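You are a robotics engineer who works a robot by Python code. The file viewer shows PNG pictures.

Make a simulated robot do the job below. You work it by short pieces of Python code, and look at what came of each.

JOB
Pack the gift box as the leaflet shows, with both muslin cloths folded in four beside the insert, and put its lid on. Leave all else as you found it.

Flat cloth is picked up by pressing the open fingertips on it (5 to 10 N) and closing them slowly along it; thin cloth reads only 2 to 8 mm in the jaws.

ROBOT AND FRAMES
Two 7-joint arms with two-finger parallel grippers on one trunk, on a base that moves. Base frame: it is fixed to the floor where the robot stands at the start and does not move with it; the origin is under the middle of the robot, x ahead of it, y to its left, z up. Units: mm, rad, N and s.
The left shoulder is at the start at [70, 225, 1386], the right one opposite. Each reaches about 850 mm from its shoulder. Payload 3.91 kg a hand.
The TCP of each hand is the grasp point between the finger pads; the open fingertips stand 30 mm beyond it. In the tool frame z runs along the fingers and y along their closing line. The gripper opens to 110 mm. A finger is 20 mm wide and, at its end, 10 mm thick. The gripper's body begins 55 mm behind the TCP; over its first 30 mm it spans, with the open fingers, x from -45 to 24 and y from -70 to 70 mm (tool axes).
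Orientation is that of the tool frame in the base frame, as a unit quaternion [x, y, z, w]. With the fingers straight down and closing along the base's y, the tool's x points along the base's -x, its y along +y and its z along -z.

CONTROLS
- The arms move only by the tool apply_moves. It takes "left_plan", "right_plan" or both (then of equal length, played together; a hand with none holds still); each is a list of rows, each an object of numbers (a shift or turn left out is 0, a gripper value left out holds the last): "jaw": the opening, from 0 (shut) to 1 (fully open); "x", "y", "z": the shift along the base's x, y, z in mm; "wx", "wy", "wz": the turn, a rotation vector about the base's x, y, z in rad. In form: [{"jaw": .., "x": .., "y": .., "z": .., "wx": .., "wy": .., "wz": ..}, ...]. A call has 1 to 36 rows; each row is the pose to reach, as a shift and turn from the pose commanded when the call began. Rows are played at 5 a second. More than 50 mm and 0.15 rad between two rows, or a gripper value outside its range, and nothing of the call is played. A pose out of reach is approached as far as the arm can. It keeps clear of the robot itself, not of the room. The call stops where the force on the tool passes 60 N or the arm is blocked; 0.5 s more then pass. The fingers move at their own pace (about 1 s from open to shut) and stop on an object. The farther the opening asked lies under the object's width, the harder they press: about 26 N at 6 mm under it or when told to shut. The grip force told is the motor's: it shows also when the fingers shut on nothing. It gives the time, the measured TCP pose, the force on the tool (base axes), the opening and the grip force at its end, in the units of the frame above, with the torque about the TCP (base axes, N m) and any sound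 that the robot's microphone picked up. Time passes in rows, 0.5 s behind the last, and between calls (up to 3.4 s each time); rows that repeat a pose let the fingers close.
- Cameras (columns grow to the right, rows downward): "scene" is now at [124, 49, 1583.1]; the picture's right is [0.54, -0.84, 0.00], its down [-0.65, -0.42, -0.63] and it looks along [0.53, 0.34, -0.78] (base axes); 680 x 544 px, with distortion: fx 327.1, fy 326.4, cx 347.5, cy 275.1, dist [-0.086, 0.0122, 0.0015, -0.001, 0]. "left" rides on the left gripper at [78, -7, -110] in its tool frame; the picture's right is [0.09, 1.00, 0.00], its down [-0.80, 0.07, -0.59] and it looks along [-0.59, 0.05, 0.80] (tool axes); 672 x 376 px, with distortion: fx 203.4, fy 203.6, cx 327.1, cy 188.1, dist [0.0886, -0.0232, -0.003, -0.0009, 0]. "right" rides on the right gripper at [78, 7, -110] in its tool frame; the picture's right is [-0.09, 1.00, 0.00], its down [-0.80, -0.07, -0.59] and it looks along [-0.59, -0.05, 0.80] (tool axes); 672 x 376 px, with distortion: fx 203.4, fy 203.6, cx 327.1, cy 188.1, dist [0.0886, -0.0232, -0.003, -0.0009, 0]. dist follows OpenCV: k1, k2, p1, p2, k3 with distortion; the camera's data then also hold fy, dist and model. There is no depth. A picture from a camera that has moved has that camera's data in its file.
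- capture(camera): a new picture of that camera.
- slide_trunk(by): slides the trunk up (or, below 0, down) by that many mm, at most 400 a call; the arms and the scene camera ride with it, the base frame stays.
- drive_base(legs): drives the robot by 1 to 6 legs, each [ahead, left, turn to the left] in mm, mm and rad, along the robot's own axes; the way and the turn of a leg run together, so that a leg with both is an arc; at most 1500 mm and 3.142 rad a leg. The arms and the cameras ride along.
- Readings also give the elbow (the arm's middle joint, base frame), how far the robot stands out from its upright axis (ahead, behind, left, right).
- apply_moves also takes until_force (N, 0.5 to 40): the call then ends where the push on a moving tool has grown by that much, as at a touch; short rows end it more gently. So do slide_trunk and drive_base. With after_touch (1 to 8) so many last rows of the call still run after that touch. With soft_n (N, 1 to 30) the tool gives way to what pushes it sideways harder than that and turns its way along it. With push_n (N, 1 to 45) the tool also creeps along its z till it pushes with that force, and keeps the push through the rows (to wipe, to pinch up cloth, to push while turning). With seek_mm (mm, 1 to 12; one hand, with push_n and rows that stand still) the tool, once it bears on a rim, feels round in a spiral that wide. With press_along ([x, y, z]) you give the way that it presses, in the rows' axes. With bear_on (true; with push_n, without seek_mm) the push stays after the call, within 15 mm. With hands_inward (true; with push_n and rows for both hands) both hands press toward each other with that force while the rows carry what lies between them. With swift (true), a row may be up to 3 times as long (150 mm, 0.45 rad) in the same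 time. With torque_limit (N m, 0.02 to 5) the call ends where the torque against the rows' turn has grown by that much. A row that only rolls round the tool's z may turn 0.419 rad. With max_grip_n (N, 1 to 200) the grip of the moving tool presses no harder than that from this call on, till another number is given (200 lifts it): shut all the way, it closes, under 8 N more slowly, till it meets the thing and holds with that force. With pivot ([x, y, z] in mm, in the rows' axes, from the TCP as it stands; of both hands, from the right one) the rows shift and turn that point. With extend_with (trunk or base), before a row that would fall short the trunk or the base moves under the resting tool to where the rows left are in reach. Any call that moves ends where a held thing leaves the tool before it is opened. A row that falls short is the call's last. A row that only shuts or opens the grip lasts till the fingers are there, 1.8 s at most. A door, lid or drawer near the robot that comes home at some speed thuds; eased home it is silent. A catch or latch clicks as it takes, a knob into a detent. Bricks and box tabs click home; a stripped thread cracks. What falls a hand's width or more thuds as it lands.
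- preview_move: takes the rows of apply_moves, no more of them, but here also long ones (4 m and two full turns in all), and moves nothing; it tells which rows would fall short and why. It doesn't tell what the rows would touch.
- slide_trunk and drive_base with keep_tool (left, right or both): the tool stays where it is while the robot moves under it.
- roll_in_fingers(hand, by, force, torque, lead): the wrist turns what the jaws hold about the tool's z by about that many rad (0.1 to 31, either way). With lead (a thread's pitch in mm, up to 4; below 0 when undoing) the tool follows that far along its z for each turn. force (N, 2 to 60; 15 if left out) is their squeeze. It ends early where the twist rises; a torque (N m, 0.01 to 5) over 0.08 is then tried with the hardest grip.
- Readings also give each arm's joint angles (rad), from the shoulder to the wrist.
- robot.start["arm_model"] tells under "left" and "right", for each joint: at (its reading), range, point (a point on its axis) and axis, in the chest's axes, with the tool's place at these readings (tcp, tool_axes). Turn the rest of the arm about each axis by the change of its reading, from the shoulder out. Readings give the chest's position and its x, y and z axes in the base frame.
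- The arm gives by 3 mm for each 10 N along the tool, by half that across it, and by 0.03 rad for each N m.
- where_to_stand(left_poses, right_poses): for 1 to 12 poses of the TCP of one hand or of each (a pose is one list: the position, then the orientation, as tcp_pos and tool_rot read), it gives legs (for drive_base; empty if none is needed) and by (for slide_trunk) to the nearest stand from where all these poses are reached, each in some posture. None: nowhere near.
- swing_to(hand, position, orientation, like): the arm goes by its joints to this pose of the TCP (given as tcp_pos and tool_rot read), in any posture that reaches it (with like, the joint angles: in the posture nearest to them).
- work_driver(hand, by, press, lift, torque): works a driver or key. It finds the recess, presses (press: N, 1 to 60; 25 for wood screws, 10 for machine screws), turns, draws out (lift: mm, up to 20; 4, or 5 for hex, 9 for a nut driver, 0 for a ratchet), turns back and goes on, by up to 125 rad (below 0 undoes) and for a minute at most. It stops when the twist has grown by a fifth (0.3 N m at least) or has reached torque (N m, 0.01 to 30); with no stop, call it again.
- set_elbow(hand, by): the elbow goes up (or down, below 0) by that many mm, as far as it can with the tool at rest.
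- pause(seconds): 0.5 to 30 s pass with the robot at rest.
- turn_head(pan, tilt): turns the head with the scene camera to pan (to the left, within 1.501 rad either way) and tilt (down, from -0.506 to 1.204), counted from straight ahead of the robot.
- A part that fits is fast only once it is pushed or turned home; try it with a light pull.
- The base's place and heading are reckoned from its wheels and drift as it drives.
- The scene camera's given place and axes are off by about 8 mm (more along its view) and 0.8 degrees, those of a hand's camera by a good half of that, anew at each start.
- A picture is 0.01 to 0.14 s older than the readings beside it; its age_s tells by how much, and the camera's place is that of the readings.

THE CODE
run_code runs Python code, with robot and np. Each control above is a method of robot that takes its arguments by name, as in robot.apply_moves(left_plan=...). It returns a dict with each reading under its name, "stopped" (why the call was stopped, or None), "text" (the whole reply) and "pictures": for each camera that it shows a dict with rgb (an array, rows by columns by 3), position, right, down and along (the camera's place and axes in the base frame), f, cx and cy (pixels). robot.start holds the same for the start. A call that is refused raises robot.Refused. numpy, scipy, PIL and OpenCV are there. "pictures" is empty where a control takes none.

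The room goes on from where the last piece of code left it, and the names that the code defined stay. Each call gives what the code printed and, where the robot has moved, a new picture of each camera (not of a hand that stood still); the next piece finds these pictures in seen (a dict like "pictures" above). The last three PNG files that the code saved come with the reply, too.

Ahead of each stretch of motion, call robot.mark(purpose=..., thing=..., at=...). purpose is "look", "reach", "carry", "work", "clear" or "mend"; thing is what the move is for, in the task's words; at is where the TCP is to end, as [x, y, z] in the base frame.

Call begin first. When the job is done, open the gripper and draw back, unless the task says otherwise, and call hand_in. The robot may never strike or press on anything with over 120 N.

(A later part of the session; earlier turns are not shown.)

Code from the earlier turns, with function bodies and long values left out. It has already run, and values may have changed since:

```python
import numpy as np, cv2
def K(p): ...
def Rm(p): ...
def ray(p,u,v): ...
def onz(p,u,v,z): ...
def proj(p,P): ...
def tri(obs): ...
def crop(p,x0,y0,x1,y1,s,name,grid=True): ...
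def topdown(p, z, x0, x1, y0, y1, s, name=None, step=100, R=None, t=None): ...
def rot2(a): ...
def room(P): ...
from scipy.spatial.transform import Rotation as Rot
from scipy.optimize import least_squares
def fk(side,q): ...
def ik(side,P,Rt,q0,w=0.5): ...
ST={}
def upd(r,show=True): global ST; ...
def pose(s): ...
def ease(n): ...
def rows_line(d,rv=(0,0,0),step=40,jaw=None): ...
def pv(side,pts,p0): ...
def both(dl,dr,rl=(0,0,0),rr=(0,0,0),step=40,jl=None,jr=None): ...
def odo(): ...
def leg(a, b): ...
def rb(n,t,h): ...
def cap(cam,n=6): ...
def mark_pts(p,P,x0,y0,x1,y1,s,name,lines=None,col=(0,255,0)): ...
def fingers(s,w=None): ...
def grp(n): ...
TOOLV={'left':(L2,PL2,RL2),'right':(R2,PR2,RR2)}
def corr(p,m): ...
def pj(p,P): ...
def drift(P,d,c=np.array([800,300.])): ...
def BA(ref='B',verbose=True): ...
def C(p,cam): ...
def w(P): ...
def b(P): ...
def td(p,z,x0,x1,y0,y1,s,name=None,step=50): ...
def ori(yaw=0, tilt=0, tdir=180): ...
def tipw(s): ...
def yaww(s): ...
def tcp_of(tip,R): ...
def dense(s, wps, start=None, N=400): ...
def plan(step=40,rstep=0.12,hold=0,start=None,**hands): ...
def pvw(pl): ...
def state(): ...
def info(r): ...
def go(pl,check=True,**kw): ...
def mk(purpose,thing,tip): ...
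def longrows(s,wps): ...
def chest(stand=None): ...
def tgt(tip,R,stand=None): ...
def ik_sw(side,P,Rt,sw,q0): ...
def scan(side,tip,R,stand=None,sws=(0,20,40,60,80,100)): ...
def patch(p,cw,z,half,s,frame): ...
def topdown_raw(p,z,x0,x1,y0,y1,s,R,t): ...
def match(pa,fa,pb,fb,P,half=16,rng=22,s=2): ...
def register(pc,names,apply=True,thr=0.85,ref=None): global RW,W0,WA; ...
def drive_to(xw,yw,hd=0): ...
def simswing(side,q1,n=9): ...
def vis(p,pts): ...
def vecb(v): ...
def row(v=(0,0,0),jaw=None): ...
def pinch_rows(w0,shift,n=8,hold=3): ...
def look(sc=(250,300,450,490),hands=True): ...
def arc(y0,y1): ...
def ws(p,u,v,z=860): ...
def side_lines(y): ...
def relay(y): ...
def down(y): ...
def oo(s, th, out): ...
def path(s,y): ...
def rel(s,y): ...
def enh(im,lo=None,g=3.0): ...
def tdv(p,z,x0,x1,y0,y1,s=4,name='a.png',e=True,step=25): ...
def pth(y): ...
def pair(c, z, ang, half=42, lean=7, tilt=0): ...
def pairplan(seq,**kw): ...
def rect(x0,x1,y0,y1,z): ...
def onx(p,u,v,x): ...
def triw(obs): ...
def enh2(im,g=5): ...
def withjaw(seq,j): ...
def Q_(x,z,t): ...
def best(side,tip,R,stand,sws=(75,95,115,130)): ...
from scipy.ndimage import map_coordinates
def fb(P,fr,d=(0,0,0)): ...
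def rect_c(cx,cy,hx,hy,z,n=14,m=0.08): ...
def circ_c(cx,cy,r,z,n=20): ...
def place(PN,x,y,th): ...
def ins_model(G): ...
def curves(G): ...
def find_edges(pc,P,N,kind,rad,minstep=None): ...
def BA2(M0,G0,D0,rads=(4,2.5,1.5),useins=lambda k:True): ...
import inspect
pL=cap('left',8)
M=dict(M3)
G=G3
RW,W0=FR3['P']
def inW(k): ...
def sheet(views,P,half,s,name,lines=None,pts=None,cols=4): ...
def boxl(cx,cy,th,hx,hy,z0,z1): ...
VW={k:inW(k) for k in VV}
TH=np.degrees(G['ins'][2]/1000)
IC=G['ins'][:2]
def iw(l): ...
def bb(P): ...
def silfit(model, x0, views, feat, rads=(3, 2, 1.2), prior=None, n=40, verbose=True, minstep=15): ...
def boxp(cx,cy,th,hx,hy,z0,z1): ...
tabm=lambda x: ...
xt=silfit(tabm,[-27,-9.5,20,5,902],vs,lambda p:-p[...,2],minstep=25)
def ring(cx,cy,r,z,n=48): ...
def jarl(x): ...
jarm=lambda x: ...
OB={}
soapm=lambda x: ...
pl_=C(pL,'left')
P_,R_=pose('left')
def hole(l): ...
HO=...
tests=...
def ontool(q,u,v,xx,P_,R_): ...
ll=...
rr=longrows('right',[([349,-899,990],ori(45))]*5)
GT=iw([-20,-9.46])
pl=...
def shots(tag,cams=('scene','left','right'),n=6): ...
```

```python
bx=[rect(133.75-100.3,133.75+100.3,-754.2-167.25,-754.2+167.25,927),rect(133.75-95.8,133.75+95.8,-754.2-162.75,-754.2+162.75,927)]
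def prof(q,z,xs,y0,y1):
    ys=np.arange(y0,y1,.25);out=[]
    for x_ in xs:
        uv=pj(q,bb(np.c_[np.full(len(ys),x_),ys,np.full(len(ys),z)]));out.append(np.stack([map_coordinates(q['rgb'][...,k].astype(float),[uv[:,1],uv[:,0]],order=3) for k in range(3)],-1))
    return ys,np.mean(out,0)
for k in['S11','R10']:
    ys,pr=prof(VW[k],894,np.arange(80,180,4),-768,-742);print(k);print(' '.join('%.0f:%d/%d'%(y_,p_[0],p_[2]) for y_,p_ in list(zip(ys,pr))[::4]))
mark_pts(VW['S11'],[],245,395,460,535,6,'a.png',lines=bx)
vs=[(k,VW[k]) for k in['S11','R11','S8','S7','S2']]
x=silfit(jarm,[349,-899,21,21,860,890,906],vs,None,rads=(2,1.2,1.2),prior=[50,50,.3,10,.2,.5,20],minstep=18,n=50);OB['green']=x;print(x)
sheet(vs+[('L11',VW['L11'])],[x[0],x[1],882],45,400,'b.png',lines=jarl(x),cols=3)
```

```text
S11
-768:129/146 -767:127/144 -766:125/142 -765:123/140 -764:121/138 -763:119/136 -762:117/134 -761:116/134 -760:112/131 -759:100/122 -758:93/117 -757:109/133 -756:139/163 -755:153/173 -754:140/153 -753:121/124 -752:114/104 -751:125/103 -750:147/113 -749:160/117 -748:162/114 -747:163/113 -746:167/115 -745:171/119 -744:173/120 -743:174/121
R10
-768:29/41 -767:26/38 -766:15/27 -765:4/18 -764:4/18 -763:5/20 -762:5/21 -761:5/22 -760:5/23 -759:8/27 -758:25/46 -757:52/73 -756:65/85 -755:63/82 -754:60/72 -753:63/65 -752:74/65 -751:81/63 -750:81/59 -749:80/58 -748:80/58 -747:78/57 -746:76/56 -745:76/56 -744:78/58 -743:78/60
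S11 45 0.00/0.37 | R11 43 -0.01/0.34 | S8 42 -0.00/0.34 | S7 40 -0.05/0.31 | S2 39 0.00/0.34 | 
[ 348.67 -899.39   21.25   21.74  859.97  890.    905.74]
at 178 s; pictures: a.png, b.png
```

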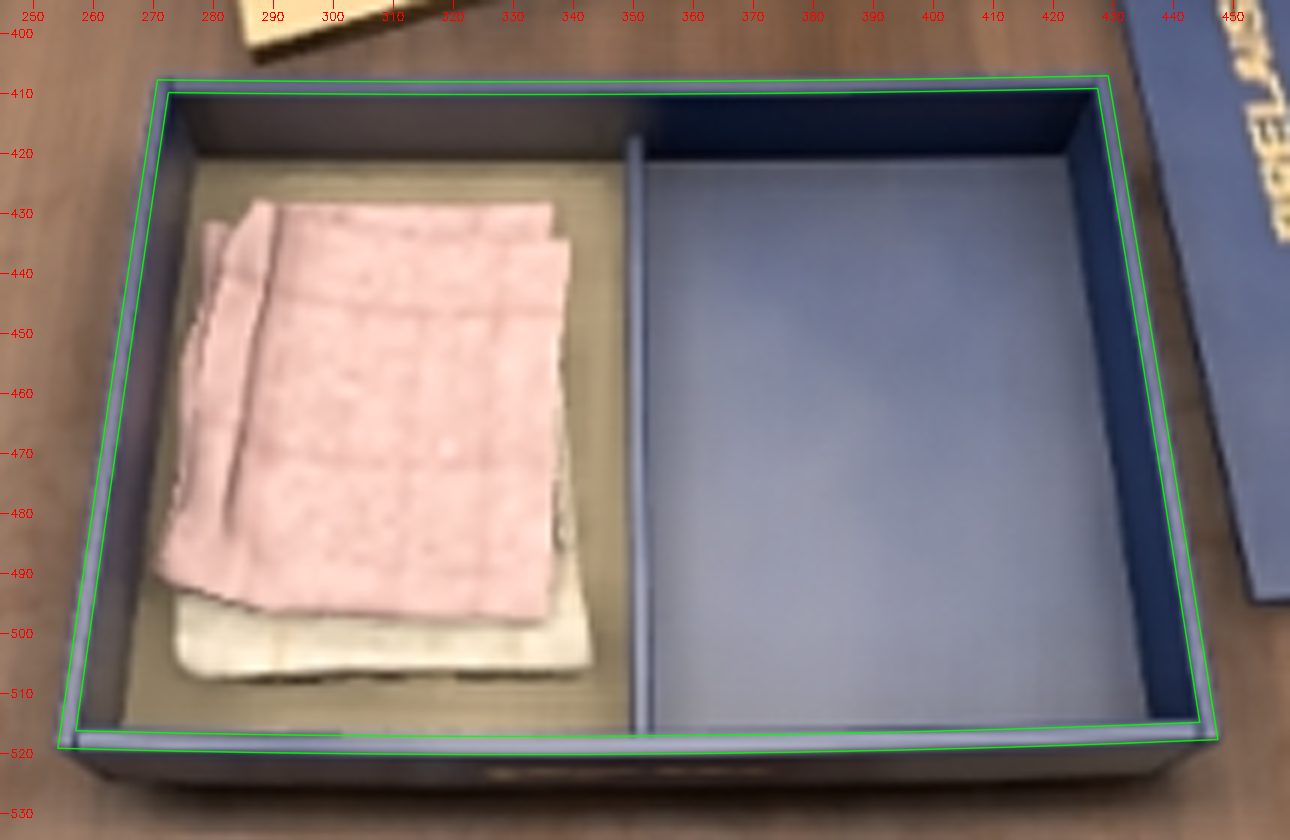

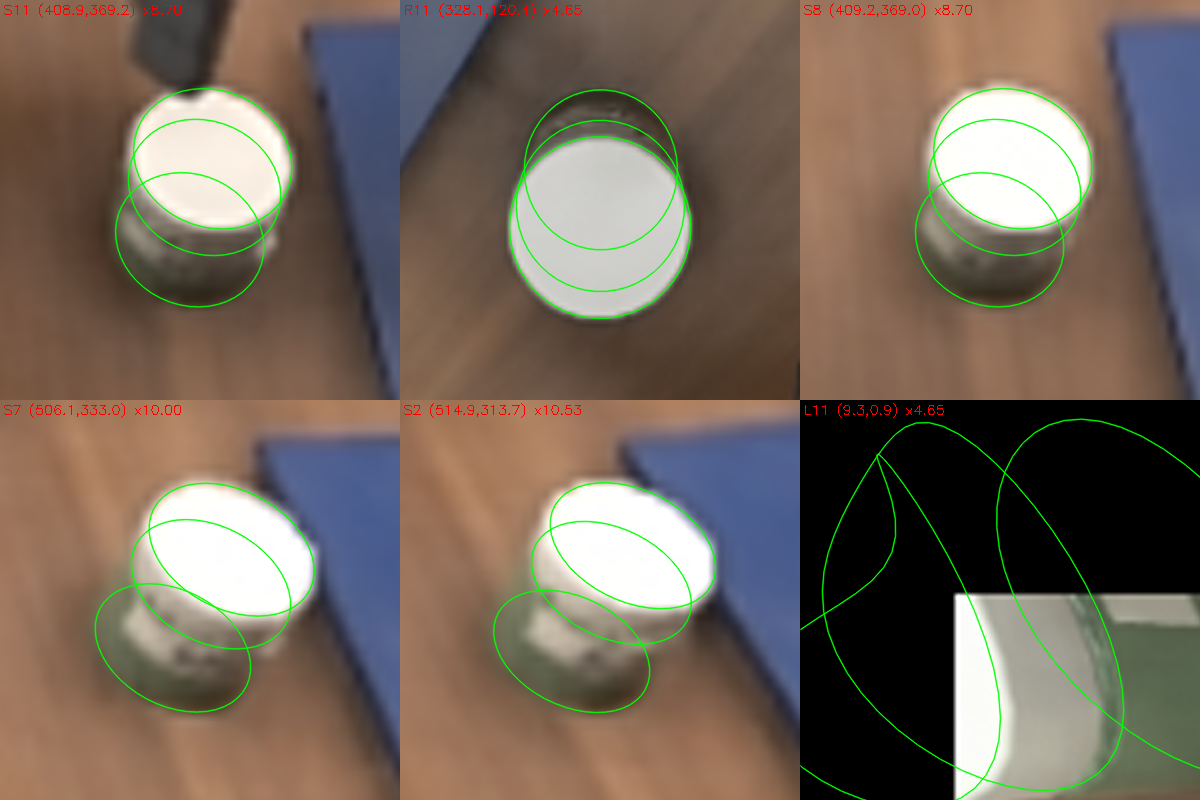

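```python
mk('reach','insert',[*GT,881.5])
pl=plan(step=16,left=[([*GT,900],ori(TH),28),([*GT,881.5],ori(TH),22)])
pl['left_plan']+=[dict(pl['left_plan'][-1],jaw=0.0)]
r=go(pl,max_grip_n=200)
s_=shots('12',('scene','left'))
def ins_lines(cx,cy,th,z,G=G):
    R_=rot2(np.radians(th));hx,hy=G['ins'][3:5];L=[np.array([[hx,hy],[hx,-hy],[-hx,-hy],[-hx,hy],[hx,hy]])]
    L=[np.concatenate([np.linspace(a_,b_,10) for a_,b_ in zip(L[0],L[0][1:])])]
    for h_ in G['holes'].reshape(-1,3): L.append(ring(h_[0],h_[1],h_[2],0)[:,:2])
    sx,sy,a_,c_=G['slot'];L.append(np.array([[a_,c_],[a_,-c_],[-a_,-c_],[-a_,c_],[a_,c_]])+[sx,sy])
    return [np.c_[l@R_.T+[cx,cy],np.full(len(l),z)] for l in L]
sheet([(k,VW[k]) for k in['S12','L12']],[*IC,878],130,700,'a.png',lines=ins_lines(*IC,TH,878.2),cols=2)
```

```text
t 179.8 stopped: None ["left joints allow a turn about the tool's z of: [6.109, -2.443]"]
  left tip [ 351.27 -689.51  881.7 ] yaw 16.91 tilt 0.0 F [ 0.44 -0.26  1.2 ] w 12.7 g 25.8 q [1.269, 0.122, -1.838, 0.925, -1.148, -0.068, 2.705]
  right tip [ 350.   -898.58  993.4 ] yaw 45.12 tilt 0.2 F [ 0.34 -0.54  0.4 ] w 65.7 g 0.1 q [1.587, 0.48, -1.929, 1.384, -1.222, 0.072, 1.688]
at 180 s; pictures: scene, left, a.png
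```

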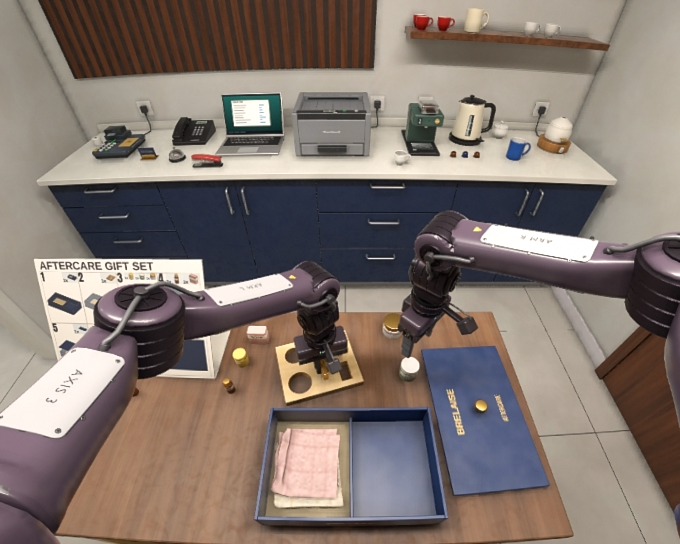

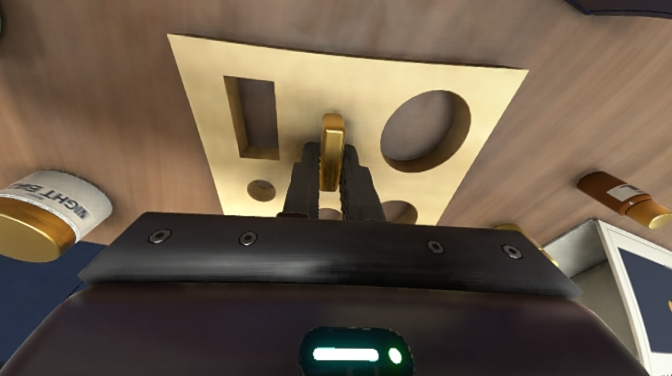

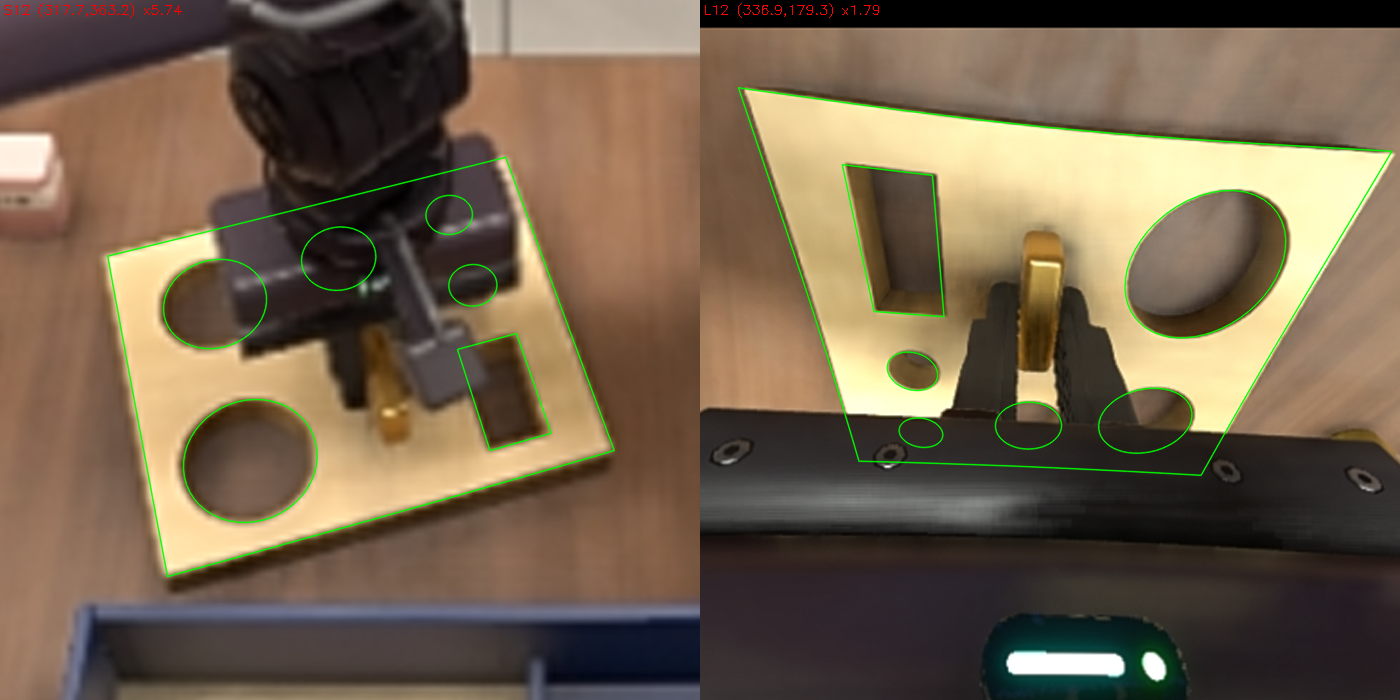

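```python
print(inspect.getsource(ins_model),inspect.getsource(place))
def edges2(q,P,N,rad,test,feat,minstep=15):
    c_=(P-q['position'])@Rm(q);ok=(c_[:,2]>20)&((c_[:,0]**2+c_[:,1]**2)<2.6*c_[:,2]**2)
    uv=pj(q,P);T=np.cross(N,[0,0,1]);t2=pj(q,P+T)-uv;n=np.stack([t2[:,1],-t2[:,0]],1);n/=np.linalg.norm(n,axis=1)[:,None]+1e-9
    n*=np.sign(np.sum(n*(pj(q,P+N)-uv),1))[:,None];H,Wd=q['rgb'].shape[:2]
    ok&=(uv[:,0]>5)&(uv[:,0]<Wd-6)&(uv[:,1]>5)&(uv[:,1]<H-6)
    s=np.arange(-rad-1.5,rad+1.51,.1);Q=np.nan_to_num(np.clip(uv[:,None]+s[None,:,None]*n[:,None],-5,800));im=q['rgb'].astype(float)
    pr=np.stack([map_coordinates(im[...,k],[Q[...,1],Q[...,0]],order=3,mode='nearest') for k in range(3)],-1)
    f_=feat(pr);g=f_[:,:-10]-f_[:,10:];sm=s[5:-5];g=np.where(np.abs(sm)<=rad,g,-1e3);j=g.argmax(1);I=np.arange(len(P));e=sm[j];ok&=(np.abs(e)<rad-.15)&(g[I,j]>minstep)
    inn=pr[I,np.clip(j-6,0,None)];out=pr[I,np.clip(j+16,0,len(s)-1)];ok&=test(inn,out)
    return ok,uv+e[:,None]*n,n
def ins3(x):
    P,N=ins_model(G);P=P.copy();P[:,2]=0;R_=Rot.from_rotvec(np.radians([x[4],x[5],0]))*Rot.from_rotvec([0,0,np.radians(x[2])])
    P=R_.apply(P)+[x[0],x[1],x[3]];N=R_.apply(N);return bb(P),np.c_[N[:,:2]@RW.T,N[:,2]]
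isy=lambda i,o:(i[:,0]>i[:,2]+12)&(i[:,1]>.78*i[:,0])&(i[:,1]>80)
def fit_ins(ks,x0,prior=(9,9,5,3,.5,.5),rads=(4,2.5,1.5),verbose=True):
    x0=np.array(x0,float);x=x0.copy()
    for rad in rads:
        P,N=ins3(x);E=[(k,)+edges2(VW[k],P,N,min(rad,2.5) if k[0]=='S' else rad,isy,lambda p:p[...,1]) for k in ks]
        def f(x,rep=False):
            P,_=ins3(x);res=[]
            for k,ok,tg,n in E:
                e=np.sum((pj(VW[k],P[ok])-tg[ok])*n[ok],1);res.append(e)
                if rep and len(e): print(k,len(e),'%.2f/%.2f'%(np.median(e),1.48*np.median(np.abs(e-np.median(e)))),end=' | ')
            return np.concatenate(res+[(x-x0)/np.array(prior)])
        x=least_squares(f,x,loss='soft_l1',f_scale=.4).x
    if verbose: f(x,True);print(x)
    return x
xi=fit_ins(['L12'],[*IC,TH,878.2,0,0],prior=(9,9,5,.1,.02,.02));xi2=fit_ins(['S12'],[*IC,TH,878.2,0,0],prior=(9,9,5,.1,.02,.02))
t_=tipw('left');gl=rot2(-np.radians(xi[2]))@(t_[:2]-xi[:2]);dth=yaww('left')-xi[2];print('grasp local',gl,dth,t_[2]-878.2)
BAY=np.array([133.75,-837.15]);PT=BAY+rot2(np.radians(-90))@gl;print(PT)
mk('carry','insert',[*PT,886])
pl=plan(step=28,rstep=.1,left=[([*t_[:2],935],ori(TH),None),([325,-705,966],ori(4),None),([225,-775,968],ori(-48),None),([*PT,957],ori(-90+dth),None)]) if False else None
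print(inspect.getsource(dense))
```

```text
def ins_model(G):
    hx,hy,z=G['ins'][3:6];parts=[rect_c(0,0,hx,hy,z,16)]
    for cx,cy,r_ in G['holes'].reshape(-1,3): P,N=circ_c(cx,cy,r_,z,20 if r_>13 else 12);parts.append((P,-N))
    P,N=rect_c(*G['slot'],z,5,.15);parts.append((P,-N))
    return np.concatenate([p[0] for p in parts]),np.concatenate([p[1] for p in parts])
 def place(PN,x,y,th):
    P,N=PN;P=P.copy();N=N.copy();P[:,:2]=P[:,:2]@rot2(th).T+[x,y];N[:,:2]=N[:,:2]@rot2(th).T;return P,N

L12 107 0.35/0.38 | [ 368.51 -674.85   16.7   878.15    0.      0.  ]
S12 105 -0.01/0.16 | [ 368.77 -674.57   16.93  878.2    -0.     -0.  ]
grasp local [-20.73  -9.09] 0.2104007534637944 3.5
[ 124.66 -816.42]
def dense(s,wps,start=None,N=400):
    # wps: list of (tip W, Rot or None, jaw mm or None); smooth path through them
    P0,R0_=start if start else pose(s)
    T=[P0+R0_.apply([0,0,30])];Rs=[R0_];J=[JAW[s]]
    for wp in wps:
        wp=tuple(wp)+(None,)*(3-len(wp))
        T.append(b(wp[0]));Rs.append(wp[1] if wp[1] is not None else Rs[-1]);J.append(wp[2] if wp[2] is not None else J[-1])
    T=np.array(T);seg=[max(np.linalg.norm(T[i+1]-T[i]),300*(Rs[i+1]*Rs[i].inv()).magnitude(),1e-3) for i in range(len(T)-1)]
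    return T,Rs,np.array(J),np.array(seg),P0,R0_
at 180 s; pictures: none, as the robot has not moved
```

```python
mk('carry','insert',[*PT,886])
pl=plan(step=26,rstep=.1,left=[([*t_[:2],935],ori(TH)),([325,-705,966],ori(4)),([225,-775,968],ori(-48)),([*PT,958],ori(-90+dth))])
print(len(pl['left_plan']))
r=go(pl)
s_=shots('13')
t_=tipw('left');th_=yaww('left')-dth;c_=t_[:2]-rot2(np.radians(th_))@gl
x0=[*c_,th_,t_[2]-3.5,0,0];print(x0)
xi=fit_ins(['L13','S13','R13'],x0,prior=(9,9,5,3,2,2))
bxl=[[w(p_) for p_ in np.concatenate([np.linspace(a_,b_,10) for a_,b_ in zip(L,L[1:])])] for L in bx]
sheet([(k,VW[k]) for k in['S13','L13','R13']],[*BAY,940],140,750,'a.png',lines=ins_lines(xi[0],xi[1],xi[2],xi[3])+bxl,cols=2)
```

```text
22
t 184.6 stopped: None ["left joints allow a turn about the tool's z of: [2.793, -1.222]"]
  left tip [ 126.24 -817.91  955.5 ] yaw -90.02 tilt 0.1 F [ 0.21 -0.61 -1.2 ] w 12.7 g 26.4 q [1.487, -0.068, -1.967, 1.703, -1.192, -0.14, 1.773]
  right tip [ 348.93 -899.79  994.4 ] yaw 45.12 tilt 0.2 F [-0.66  0.23  0.2 ] w 65.7 g 0.1 q [1.583, 0.478, -1.93, 1.379, -1.22, 0.07, 1.686]
[np.float64(135.24499798235237), np.float64(-838.6772895858899), np.float64(-90.23282830010379), np.float64(952.0000599748705), 0, 0]
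L13 94 -0.07/0.69 | S13 111 -0.04/0.58 | R13 32 -0.27/1.15 | [ 136.09 -838.64  -90.47  955.6    -0.43    0.74]
at 185 s; pictures: scene, left, a.png
```

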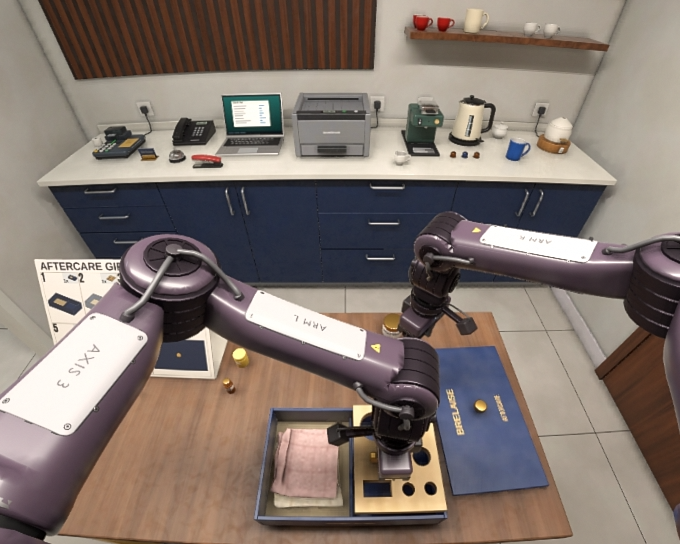

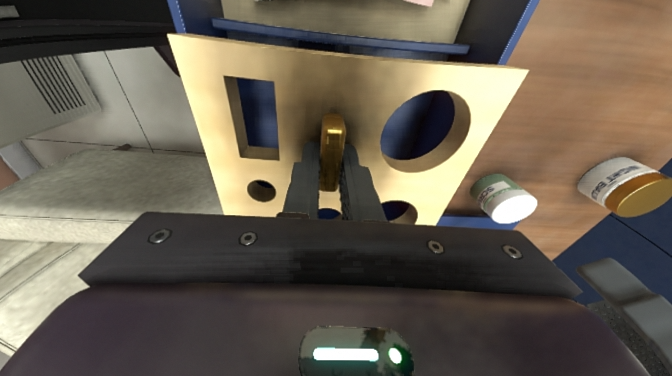

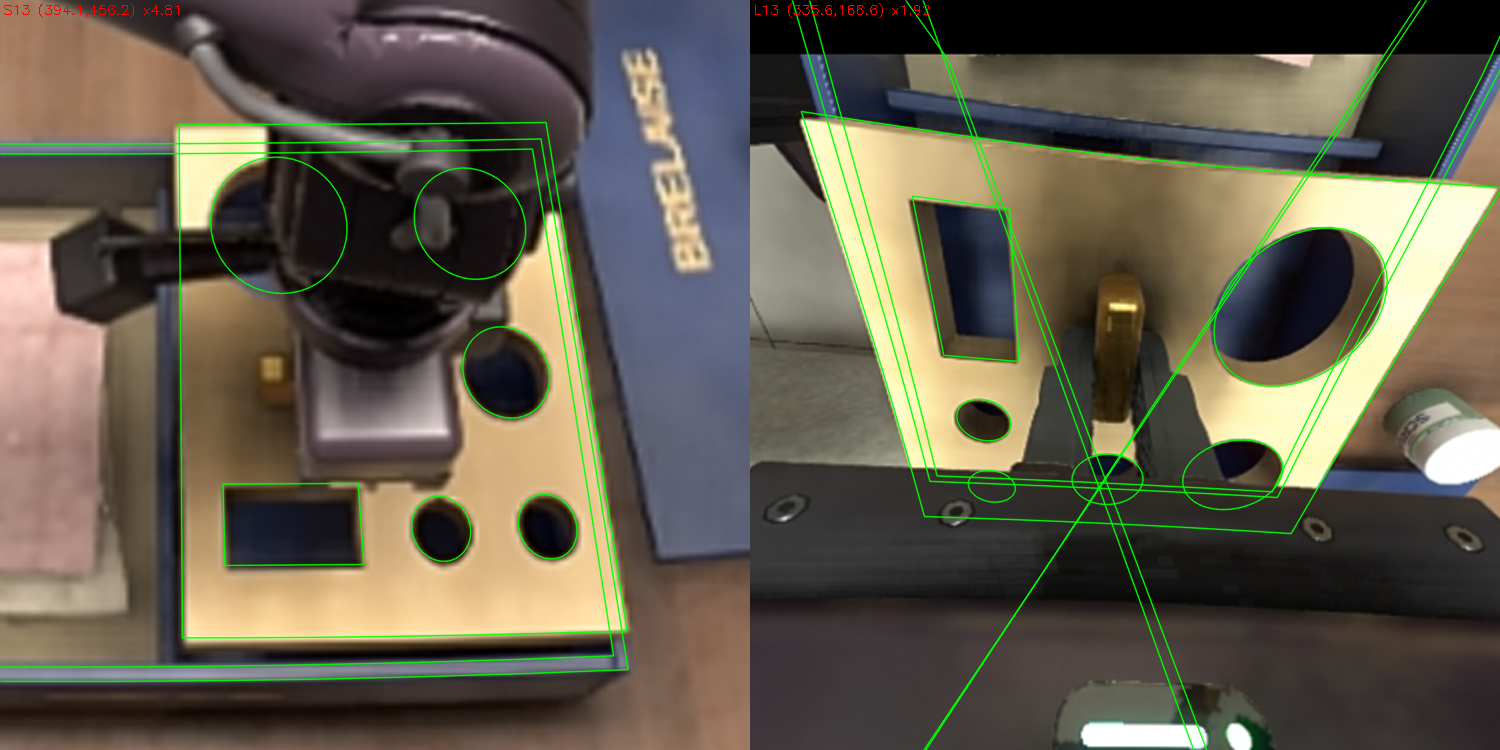

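```python
isb=lambda i,o:(i[:,2]>i[:,0]+8)
def box3(x):
    hx,hy,z,t=G['box'];o=rect_c(0,0,hx,hy,0,30,.03);i=rect_c(0,0,hx-t,hy-t,0,30,.03);P=np.r_[o[0],i[0]];N=np.r_[o[1],-i[1]];R_=Rot.from_rotvec([0,0,np.radians(x[2])])
    P=R_.apply(P)+[x[0],x[1],x[3]];N=R_.apply(N);return bb(P),np.c_[N[:,:2]@RW.T,N[:,2]]
def fit_box(ks,x0=(133.75,-754.2,0,927),prior=(5,5,1,.3),rads=(3,2,1.5),verbose=True):
    x0=np.array(x0,float);x=x0.copy()
    for rad in rads:
        P,N=box3(x);E=[(k,)+edges2(VW[k],P,N,min(rad,1.5) if k[0]=='S' else rad,isb,lambda p:p[...,2],12) for k in ks]
        def f(x,rep=False):
            P,_=box3(x);res=[]
            for k,ok,tg,n in E:
                e=np.sum((pj(VW[k],P[ok])-tg[ok])*n[ok],1);res.append(e)
                if rep and len(e): print(k,len(e),'%.2f/%.2f'%(np.median(e),1.48*np.median(np.abs(e-np.median(e)))),end=' | ')
            return np.concatenate(res+[(x-x0)/np.array(prior)])
        x=least_squares(f,x,loss='soft_l1',f_scale=.4).x
    if verbose: f(x,True);print('box',x)
    return x
for k in['L13','S13','R13']:
    fit_ins([k],x0,prior=(9,9,5,.1,.1,.1));fit_ins([k],x0,prior=(9,9,5,5,.1,.1));fit_box([k]);fit_box([k],prior=(5,5,1,5))
for k in['S11','S12','R11','L11']: fit_box([k]);fit_box([k],prior=(5,5,1,5))
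mark_pts(VW['L13'],[],140,0,560,110,3.5,'a.png',lines=bx)
mark_pts(VW['R13'],[],360,0,672,230,4.5,'b.png',lines=bx+[[b(p_) for p_ in L] for L in ins_lines(*x0[:4])])
mark_pts(VW['S13'],[],245,395,460,535,6,'c.png',lines=bx+[[b(p_) for p_ in L] for L in ins_lines(*x0[:4])])
print(ST['chest position'],ST['chest axes'])
```

```text
L13 103 0.01/0.41 | [ 135.45 -838.75  -90.06  955.55   -0.01   -0.02]
L13 105 0.06/0.47 | [ 135.42 -838.59  -90.1   955.74   -0.03   -0.01]
L13 6 0.13/0.15 | box [ 135.43 -754.2    -0.06  927.  ]
L13 8 0.09/0.22 | box [ 133.64 -754.18   -0.05  929.47]
S13 112 -0.01/0.26 | [ 135.77 -838.82  -89.99  952.01   -0.     -0.01]
S13 111 0.03/0.17 | [ 135.19 -838.39  -90.    955.07    0.     -0.  ]
S13 145 0.10/0.29 | box [ 133.9  -754.13    0.13  926.96]
S13 146 0.00/0.16 | box [ 134.12 -753.86    0.12  925.72]
R13 43 0.12/0.22 | [ 136.07 -836.95  -90.01  952.      0.      0.  ]
R13 45 0.19/0.40 | [ 136.4  -837.84  -89.96  953.05   -0.01    0.01]
R13 72 -0.13/0.19 | box [ 134.15 -755.78   -0.06  927.  ]
R13 72 -0.10/0.15 | box [ 134.21 -756.24   -0.06  927.27]
S11 236 -0.00/0.29 | box [ 133.63 -754.19    0.06  927.11]
S11 236 -0.00/0.29 | box [ 133.54 -754.19    0.06  927.55]
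S12 237 0.00/0.16 | box [ 133.65 -754.25    0.02  927.23]
S12 238 0.00/0.16 | box [ 133.5  -754.22    0.02  927.83]
R11 70 -0.10/0.15 | box [ 133.52 -754.08    0.02  927.01]
R11 71 -0.11/0.15 | box [ 133.78 -755.7     0.03  927.98]
box [ 133.75 -754.2     0.    927.  ]
L11 1 0.00/0.00 | box [ 133.4  -754.2     0.04  927.15]
[1034.5, 743.1, 1391.0] [[-0.9459, -0.3245, -0.0046], [0.3245, -0.9459, 0.0013], [-0.0048, -0.0002, 1.0]]
at 185 s; pictures: a.png, b.png, c.png
```

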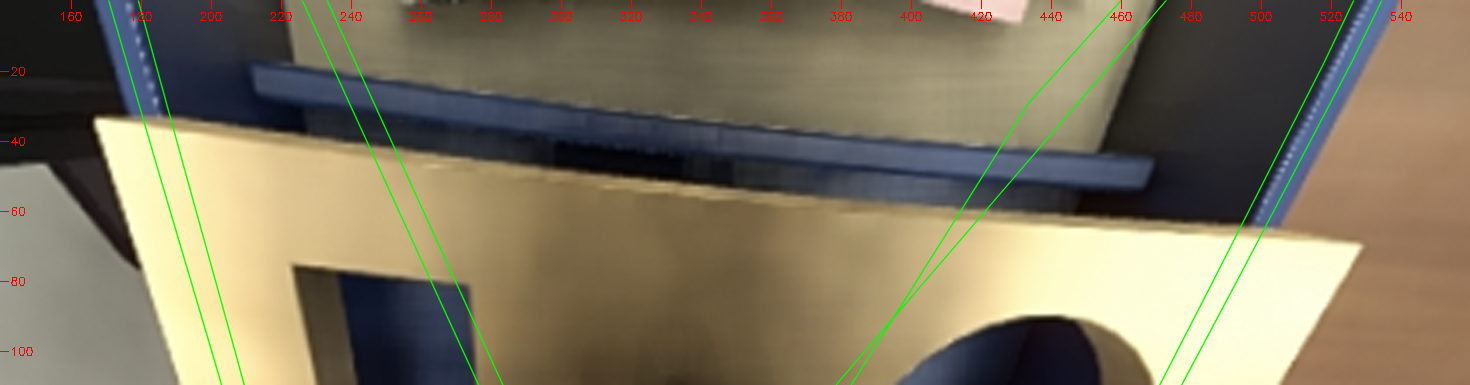

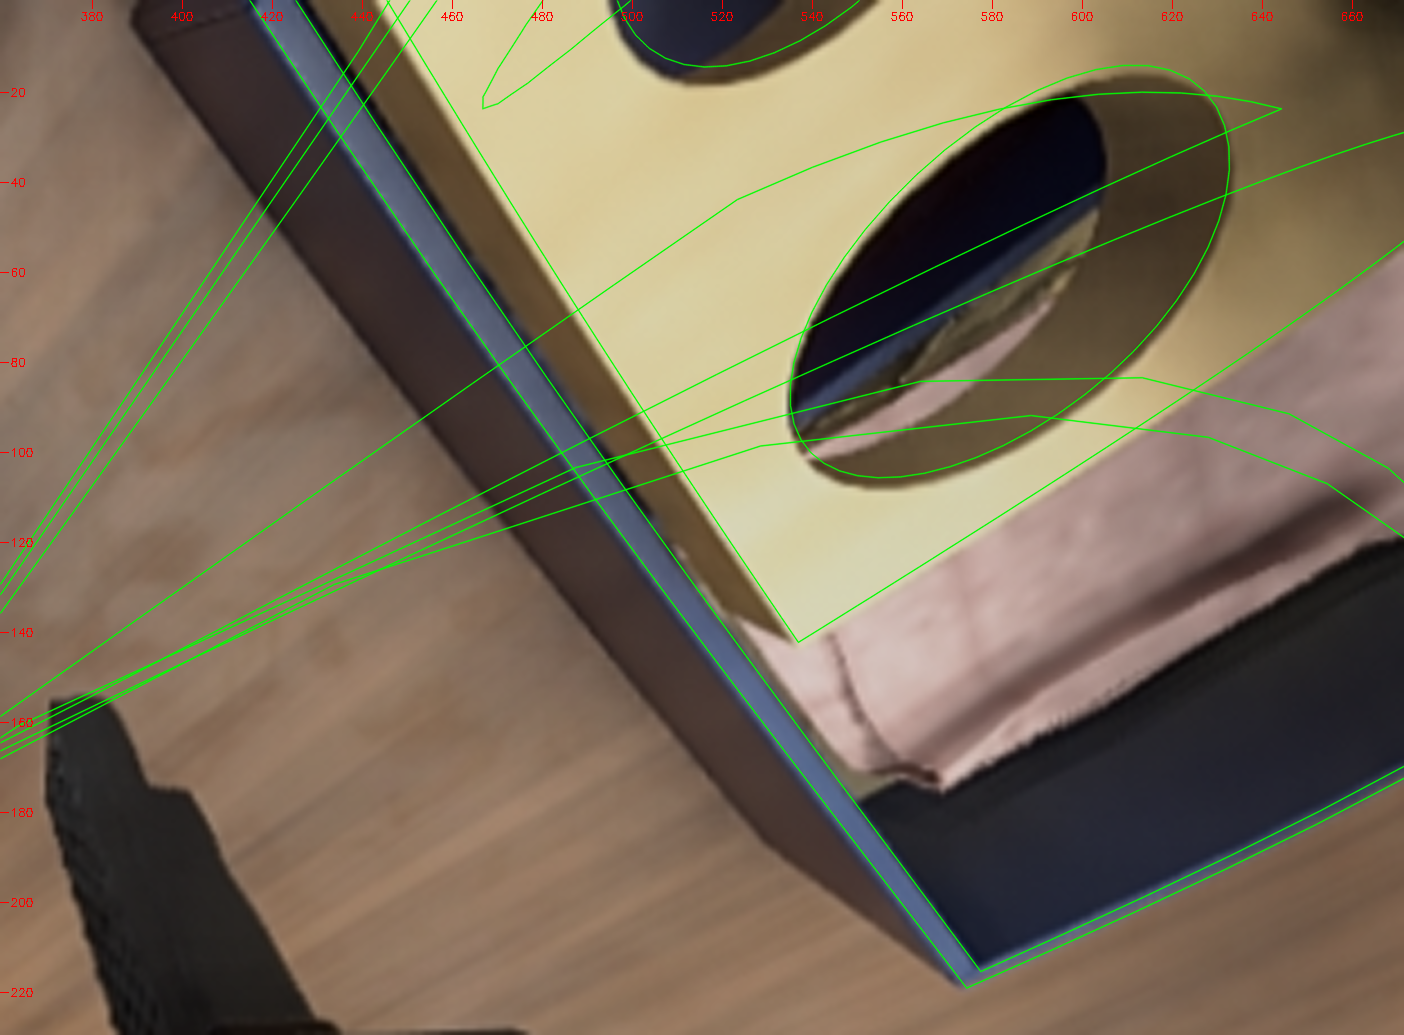

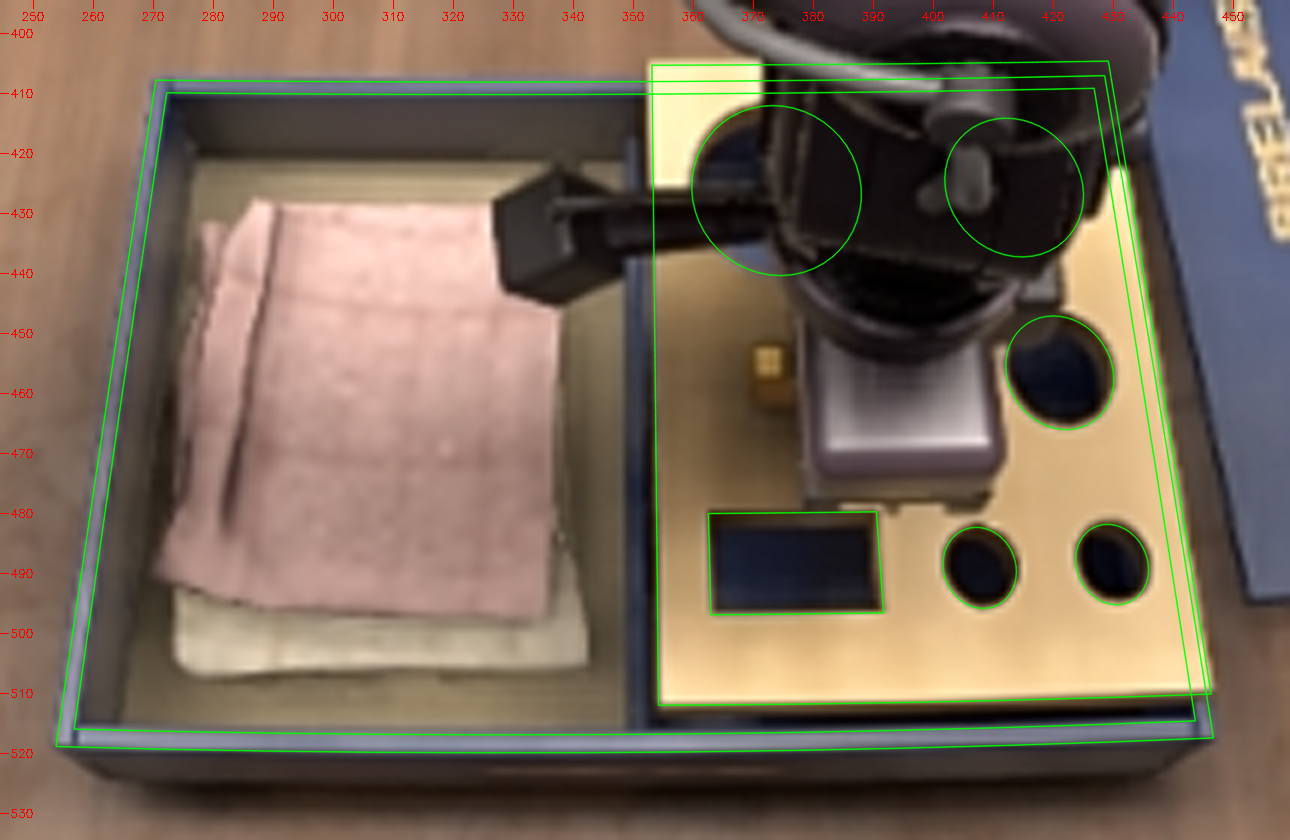

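```python
mk('carry','insert',[*PT,885])
rows=[row([-1.6,1.4,-2])]+[row([-1.6,1.4,-z_]) for z_ in np.r_[np.arange(7,63,5),65,67.5,70,72,74,76]]
r=go(dict(left_plan=rows),until_force=7)
s_=shots('14',('scene','left'))
t_=tipw('left');x0=[*BAY,-90,t_[2]-3.5,0,0]
fit_ins(['S14'],x0,prior=(9,9,5,.1,.1,.1));fit_box(['S14'])
```

```text
t 186.1 stopped: stopped in row 5 (left hand): the force on the tool changed by as much as was asked; the commanded pose now lies on the row's line, as far along as the tool got ["left joints allow a turn about the tool's z of: [2.793, -1.396]", "stopped in row 5 (left hand): the force on the tool changed by as much as was asked; the commanded pose now lies on the row's line, as far along as the tool got"]
  left tip [ 123.9  -818.71  946.7 ] yaw -90.02 tilt 0.7 F [-0.08 -0.82 -2.  ] w 12.7 g 26.0 q [1.466, -0.063, -1.979, 1.696, -1.169, -0.159, 1.759]
  right tip [ 348.99 -900.24  994.4 ] yaw 45.12 tilt 0.2 F [ 0.37 -0.45 -0.5 ] w 65.7 g 0.1 q [1.583, 0.478, -1.93, 1.381, -1.22, 0.07, 1.686]
S14 111 -0.09/0.35 | [ 133.51 -840.65  -89.58  943.21   -0.01   -0.01]
S14 148 0.10/0.29 | box [ 133.55 -754.14    0.17  926.95]
at 186 s; pictures: scene, left
```

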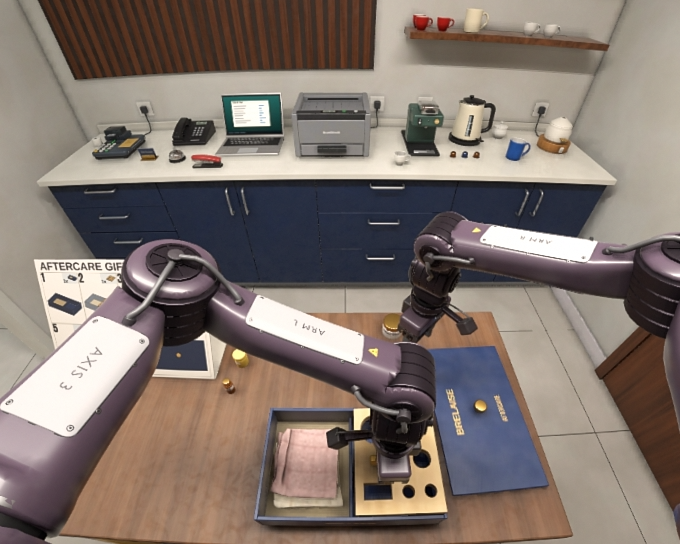

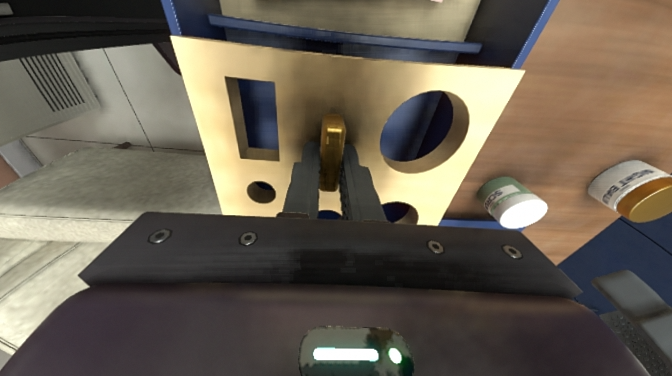

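```python
for k in['L12','L13','L14']:
    xx={'L12':[*IC,TH,881,0,0],'L13':[135.4,-838.7,-90,955.5,0,0],'L14':[133.5,-840,-90,947,-2,0]}[k]
    fit_ins([k],xx,prior=(9,9,5,5,5,5))
fit_ins(['S14'],[133.5,-840,-90,944,-2,0],prior=(9,9,5,1,5,5))
print(ST['left_tool_rot'],pose('left')[1].apply([0,0,1])[:2]@RW, r['text'])
mark_pts(VW['S14'],[],330,395,460,535,7,'a.png',lines=bx)
```

```text
L12 109 0.30/0.43 | [ 368.59 -674.97   16.74  877.93    0.12    0.26]
L13 106 0.11/0.40 | [ 135.4  -838.55  -90.09  955.8    -0.27   -0.06]
L14 105 0.14/0.27 | [ 133.3  -838.76  -90.07  944.95   -2.6     0.05]
S14 114 0.01/0.17 | [ 133.45 -840.39  -89.82  944.46   -2.9    -1.3 ]
[0.817, -0.577, -0.005, -0.004] [-0.   -0.01] time: 186.1
left_tcp_pos: [718.5, 712.4, 976.7]
left_tool_rot: [0.817, -0.577, -0.005, -0.004]
left_contact_force: [-0.2, 0.8, -2.0]
left_wrist_torque: [-0.04, 0.01, -0.03]
left_width: 12.7
left_grasp_force: 26.0
left_joint angles: [1.466, -0.063, -1.979, 1.696, -1.169, -0.159, 1.759]
left_elbow: [758.4, 447.5, 1352.8]
right_tcp_pos: [479.1, 714.3, 1024.4]
right_tool_rot: [0.845, 0.535, -0.002, 0.0]
right_contact_force: [-0.5, 0.3, -0.5]
right_wrist_torque: [0.02, -0.02, -0.01]
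right_width: 65.7
right_grasp_force: 0.1
right_joint angles: [1.583, 0.478, -1.93, 1.381, -1.22, 0.07, 1.686]
right_elbow: [601.4, 959.0, 1386.3]
left joints allow a turn about the tool's z of: [2.793, -1.396]
trunk travel left (down, up): [-886.0, 54.0]
robot x, y, heading: [1039.8, 746.9, -2.813]
stands out: [598.0, 265.0, 282.0, 427.0]
chest position: [1034.1, 743.4, 1391.0]
chest axes: [[-0.9459, -0.3244, -0.0048], [0.3244, -0.9459, 0.0016], [-0.005, 0.0, 1.0]]
head pan, tilt: [0.0, 0.799]
stopped in row 5 (left hand): the force on the tool changed by as much as was asked; the commanded pose now lies on the row's line, as far along as the tool got
at 186 s; pictures: a.png
```

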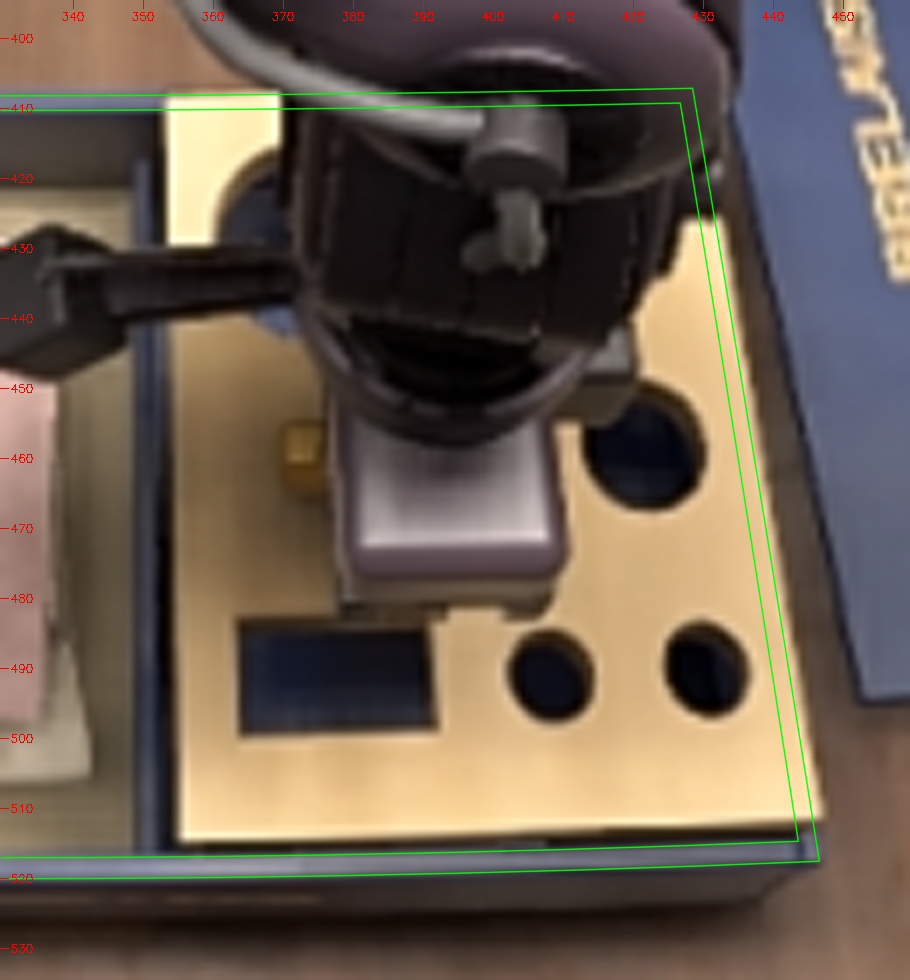

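```python
c_=robot.capture(camera='left');print({k:v for k,v in c_.items() if k!='pictures'});print({k:v for k,v in c_['pictures']['left'].items() if k!='rgb'})
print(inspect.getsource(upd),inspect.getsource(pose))
def toolcam(cam):
    p,P,R=TOOLV[cam];return R.inv().apply(np.array(p['position'])-P),R.as_matrix().T@Rm(p)
def pose_from_cam(p,cam):
    o,Rc=toolcam(cam);R=Rot.from_matrix(Rm(p)@Rc.T);return np.array(p['position'])-R.apply(o),R
print(toolcam('left'),toolcam('right'))
def uncorr(q,cam):
    m=M[cam];R=Rm(q)@Rot.from_rotvec(m[3:]).as_matrix().T;p=dict(q);p['position']=q['position']-R@m[:3];p['right'],p['down'],p['along']=R.T;return p
for k in['L11','L12','L13','L14']:
    P,R=pose_from_cam(uncorr(VW[k],'left'),'left');print(k,w(P+R.apply([0,0,30])),R.apply([0,0,1])[:2]@RW)
```

```text
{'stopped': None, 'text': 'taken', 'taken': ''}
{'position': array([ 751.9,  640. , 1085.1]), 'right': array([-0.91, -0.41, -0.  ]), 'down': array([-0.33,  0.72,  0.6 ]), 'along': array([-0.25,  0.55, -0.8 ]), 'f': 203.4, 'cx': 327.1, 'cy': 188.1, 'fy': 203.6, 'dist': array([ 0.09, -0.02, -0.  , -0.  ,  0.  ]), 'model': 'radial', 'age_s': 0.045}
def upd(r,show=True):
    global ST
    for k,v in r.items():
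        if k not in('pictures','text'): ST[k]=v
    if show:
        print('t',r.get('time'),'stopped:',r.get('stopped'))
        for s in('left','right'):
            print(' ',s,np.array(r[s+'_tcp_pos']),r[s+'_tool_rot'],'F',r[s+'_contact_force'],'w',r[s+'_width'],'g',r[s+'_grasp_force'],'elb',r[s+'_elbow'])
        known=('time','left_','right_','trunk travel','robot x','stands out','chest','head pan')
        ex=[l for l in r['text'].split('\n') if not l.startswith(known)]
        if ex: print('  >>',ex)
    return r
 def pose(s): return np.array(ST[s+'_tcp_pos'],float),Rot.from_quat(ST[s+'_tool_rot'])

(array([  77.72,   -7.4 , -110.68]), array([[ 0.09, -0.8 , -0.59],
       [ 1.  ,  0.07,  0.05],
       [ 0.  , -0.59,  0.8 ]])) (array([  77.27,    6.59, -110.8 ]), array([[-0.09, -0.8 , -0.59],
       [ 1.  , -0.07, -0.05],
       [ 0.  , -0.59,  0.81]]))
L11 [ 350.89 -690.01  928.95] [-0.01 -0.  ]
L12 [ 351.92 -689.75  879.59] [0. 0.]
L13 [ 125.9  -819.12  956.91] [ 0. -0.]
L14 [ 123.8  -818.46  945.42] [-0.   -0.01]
at 186 s; pictures: none, as the robot has not moved
```

```python
def sync(sides=('left','right'),show=False):
    for s in sides:
        P,R=pose_from_cam(robot.capture(camera=s)['pictures'][s],s);ST[s+'_tcp_pos']=P;ST[s+'_tool_rot']=R.as_quat()
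        if show: print('  settled',s,tipw(s),'yaw %.2f'%yaww(s),'lean',np.degrees(R.apply([0,0,1])[:2]@RW))
sync(show=True)
def rel(v,rot=(0,0,0),jaw=None,s='left'):
    # shift v (W) of the fingertip, turn rot (deg, W axes) about the fingertip
    Rr=Rot.from_rotvec(vecb(np.radians(rot)));z=pose(s)[1].apply([0,0,30]);d=vecb(v)+z-Rr.apply(z);c_=Rr.as_rotvec()
    o=dict(x=float(d[0]),y=float(d[1]),z=float(d[2]),wx=float(c_[0]),wy=float(c_[1]),wz=float(c_[2]))
    if jaw is not None:o['jaw']=float(np.clip(jaw/110,0,1))
    return o
mk('mend','insert',[124,-814.5,922])
rows=[rel([0.2,3,2],(1,0,0)),rel([.3,4,2],(2.4,0,0))]+[rel([.3,4,-z_],(2.4,0,0)) for z_ in(-1,3,8,13,18,22,24)]
r=go(dict(left_plan=rows),until_force=6)
sync(show=True);s_=shots('15',('scene','left'));t_=tipw('left')
xi=fit_ins(['L15'],[t_[0]+9.4,t_[1]-20,-90,t_[2]-1,0,0],prior=(9,9,5,5,5,5))
fit_ins(['S15'],xi,prior=(9,9,5,.2,.2,.2));fit_box(['S15'])
dv=[[b([x_,y_,894]) for x_ in np.linspace(38,229.5,10)] for y_ in(-752.8,-757.3)]
mark_pts(VW['L15'],[],140,0,560,110,3.5,'a.png',lines=dv)
```

```text
settled left [ 123.8  -818.46  945.42] yaw -90.20 lean [-0.01 -0.74]
  settled right [ 349.5  -900.16  994.32] yaw 45.18 lean [0.34 0.07]
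t 188.3 stopped: None ["left joints allow a turn about the tool's z of: [2.269, -1.396]"]
  left tip [ 124.21 -812.67  924.32] yaw -90.18 tilt 2.2 F [-0.46 -0.69 -2.4 ] w 12.7 g 26.0 q [1.426, -0.112, -2.019, 1.613, -1.182, -0.155, 1.737]
  right tip [ 348.97 -899.7   994.6 ] yaw 45.12 tilt 0.2 F [0.23 0.34 0.4 ] w 65.7 g 0.1 q [1.583, 0.478, -1.93, 1.379, -1.22, 0.07, 1.686]
  settled left [ 124.39 -812.65  923.31] yaw -90.23 lean [-0.19  2.2 ]
  settled right [ 349.5  -899.68  994.51] yaw 45.19 lean [0.35 0.05]
L15 103 0.15/0.31 | [ 133.84 -832.93  -90.09  921.73    0.34    0.16]
S15 109 0.09/0.27 | [ 134.67 -834.42  -89.98  921.75    0.33    0.15]
S15 198 0.01/0.16 | box [ 133.77 -754.2     0.06  927.  ]
at 188 s; pictures: scene, left, a.png
```

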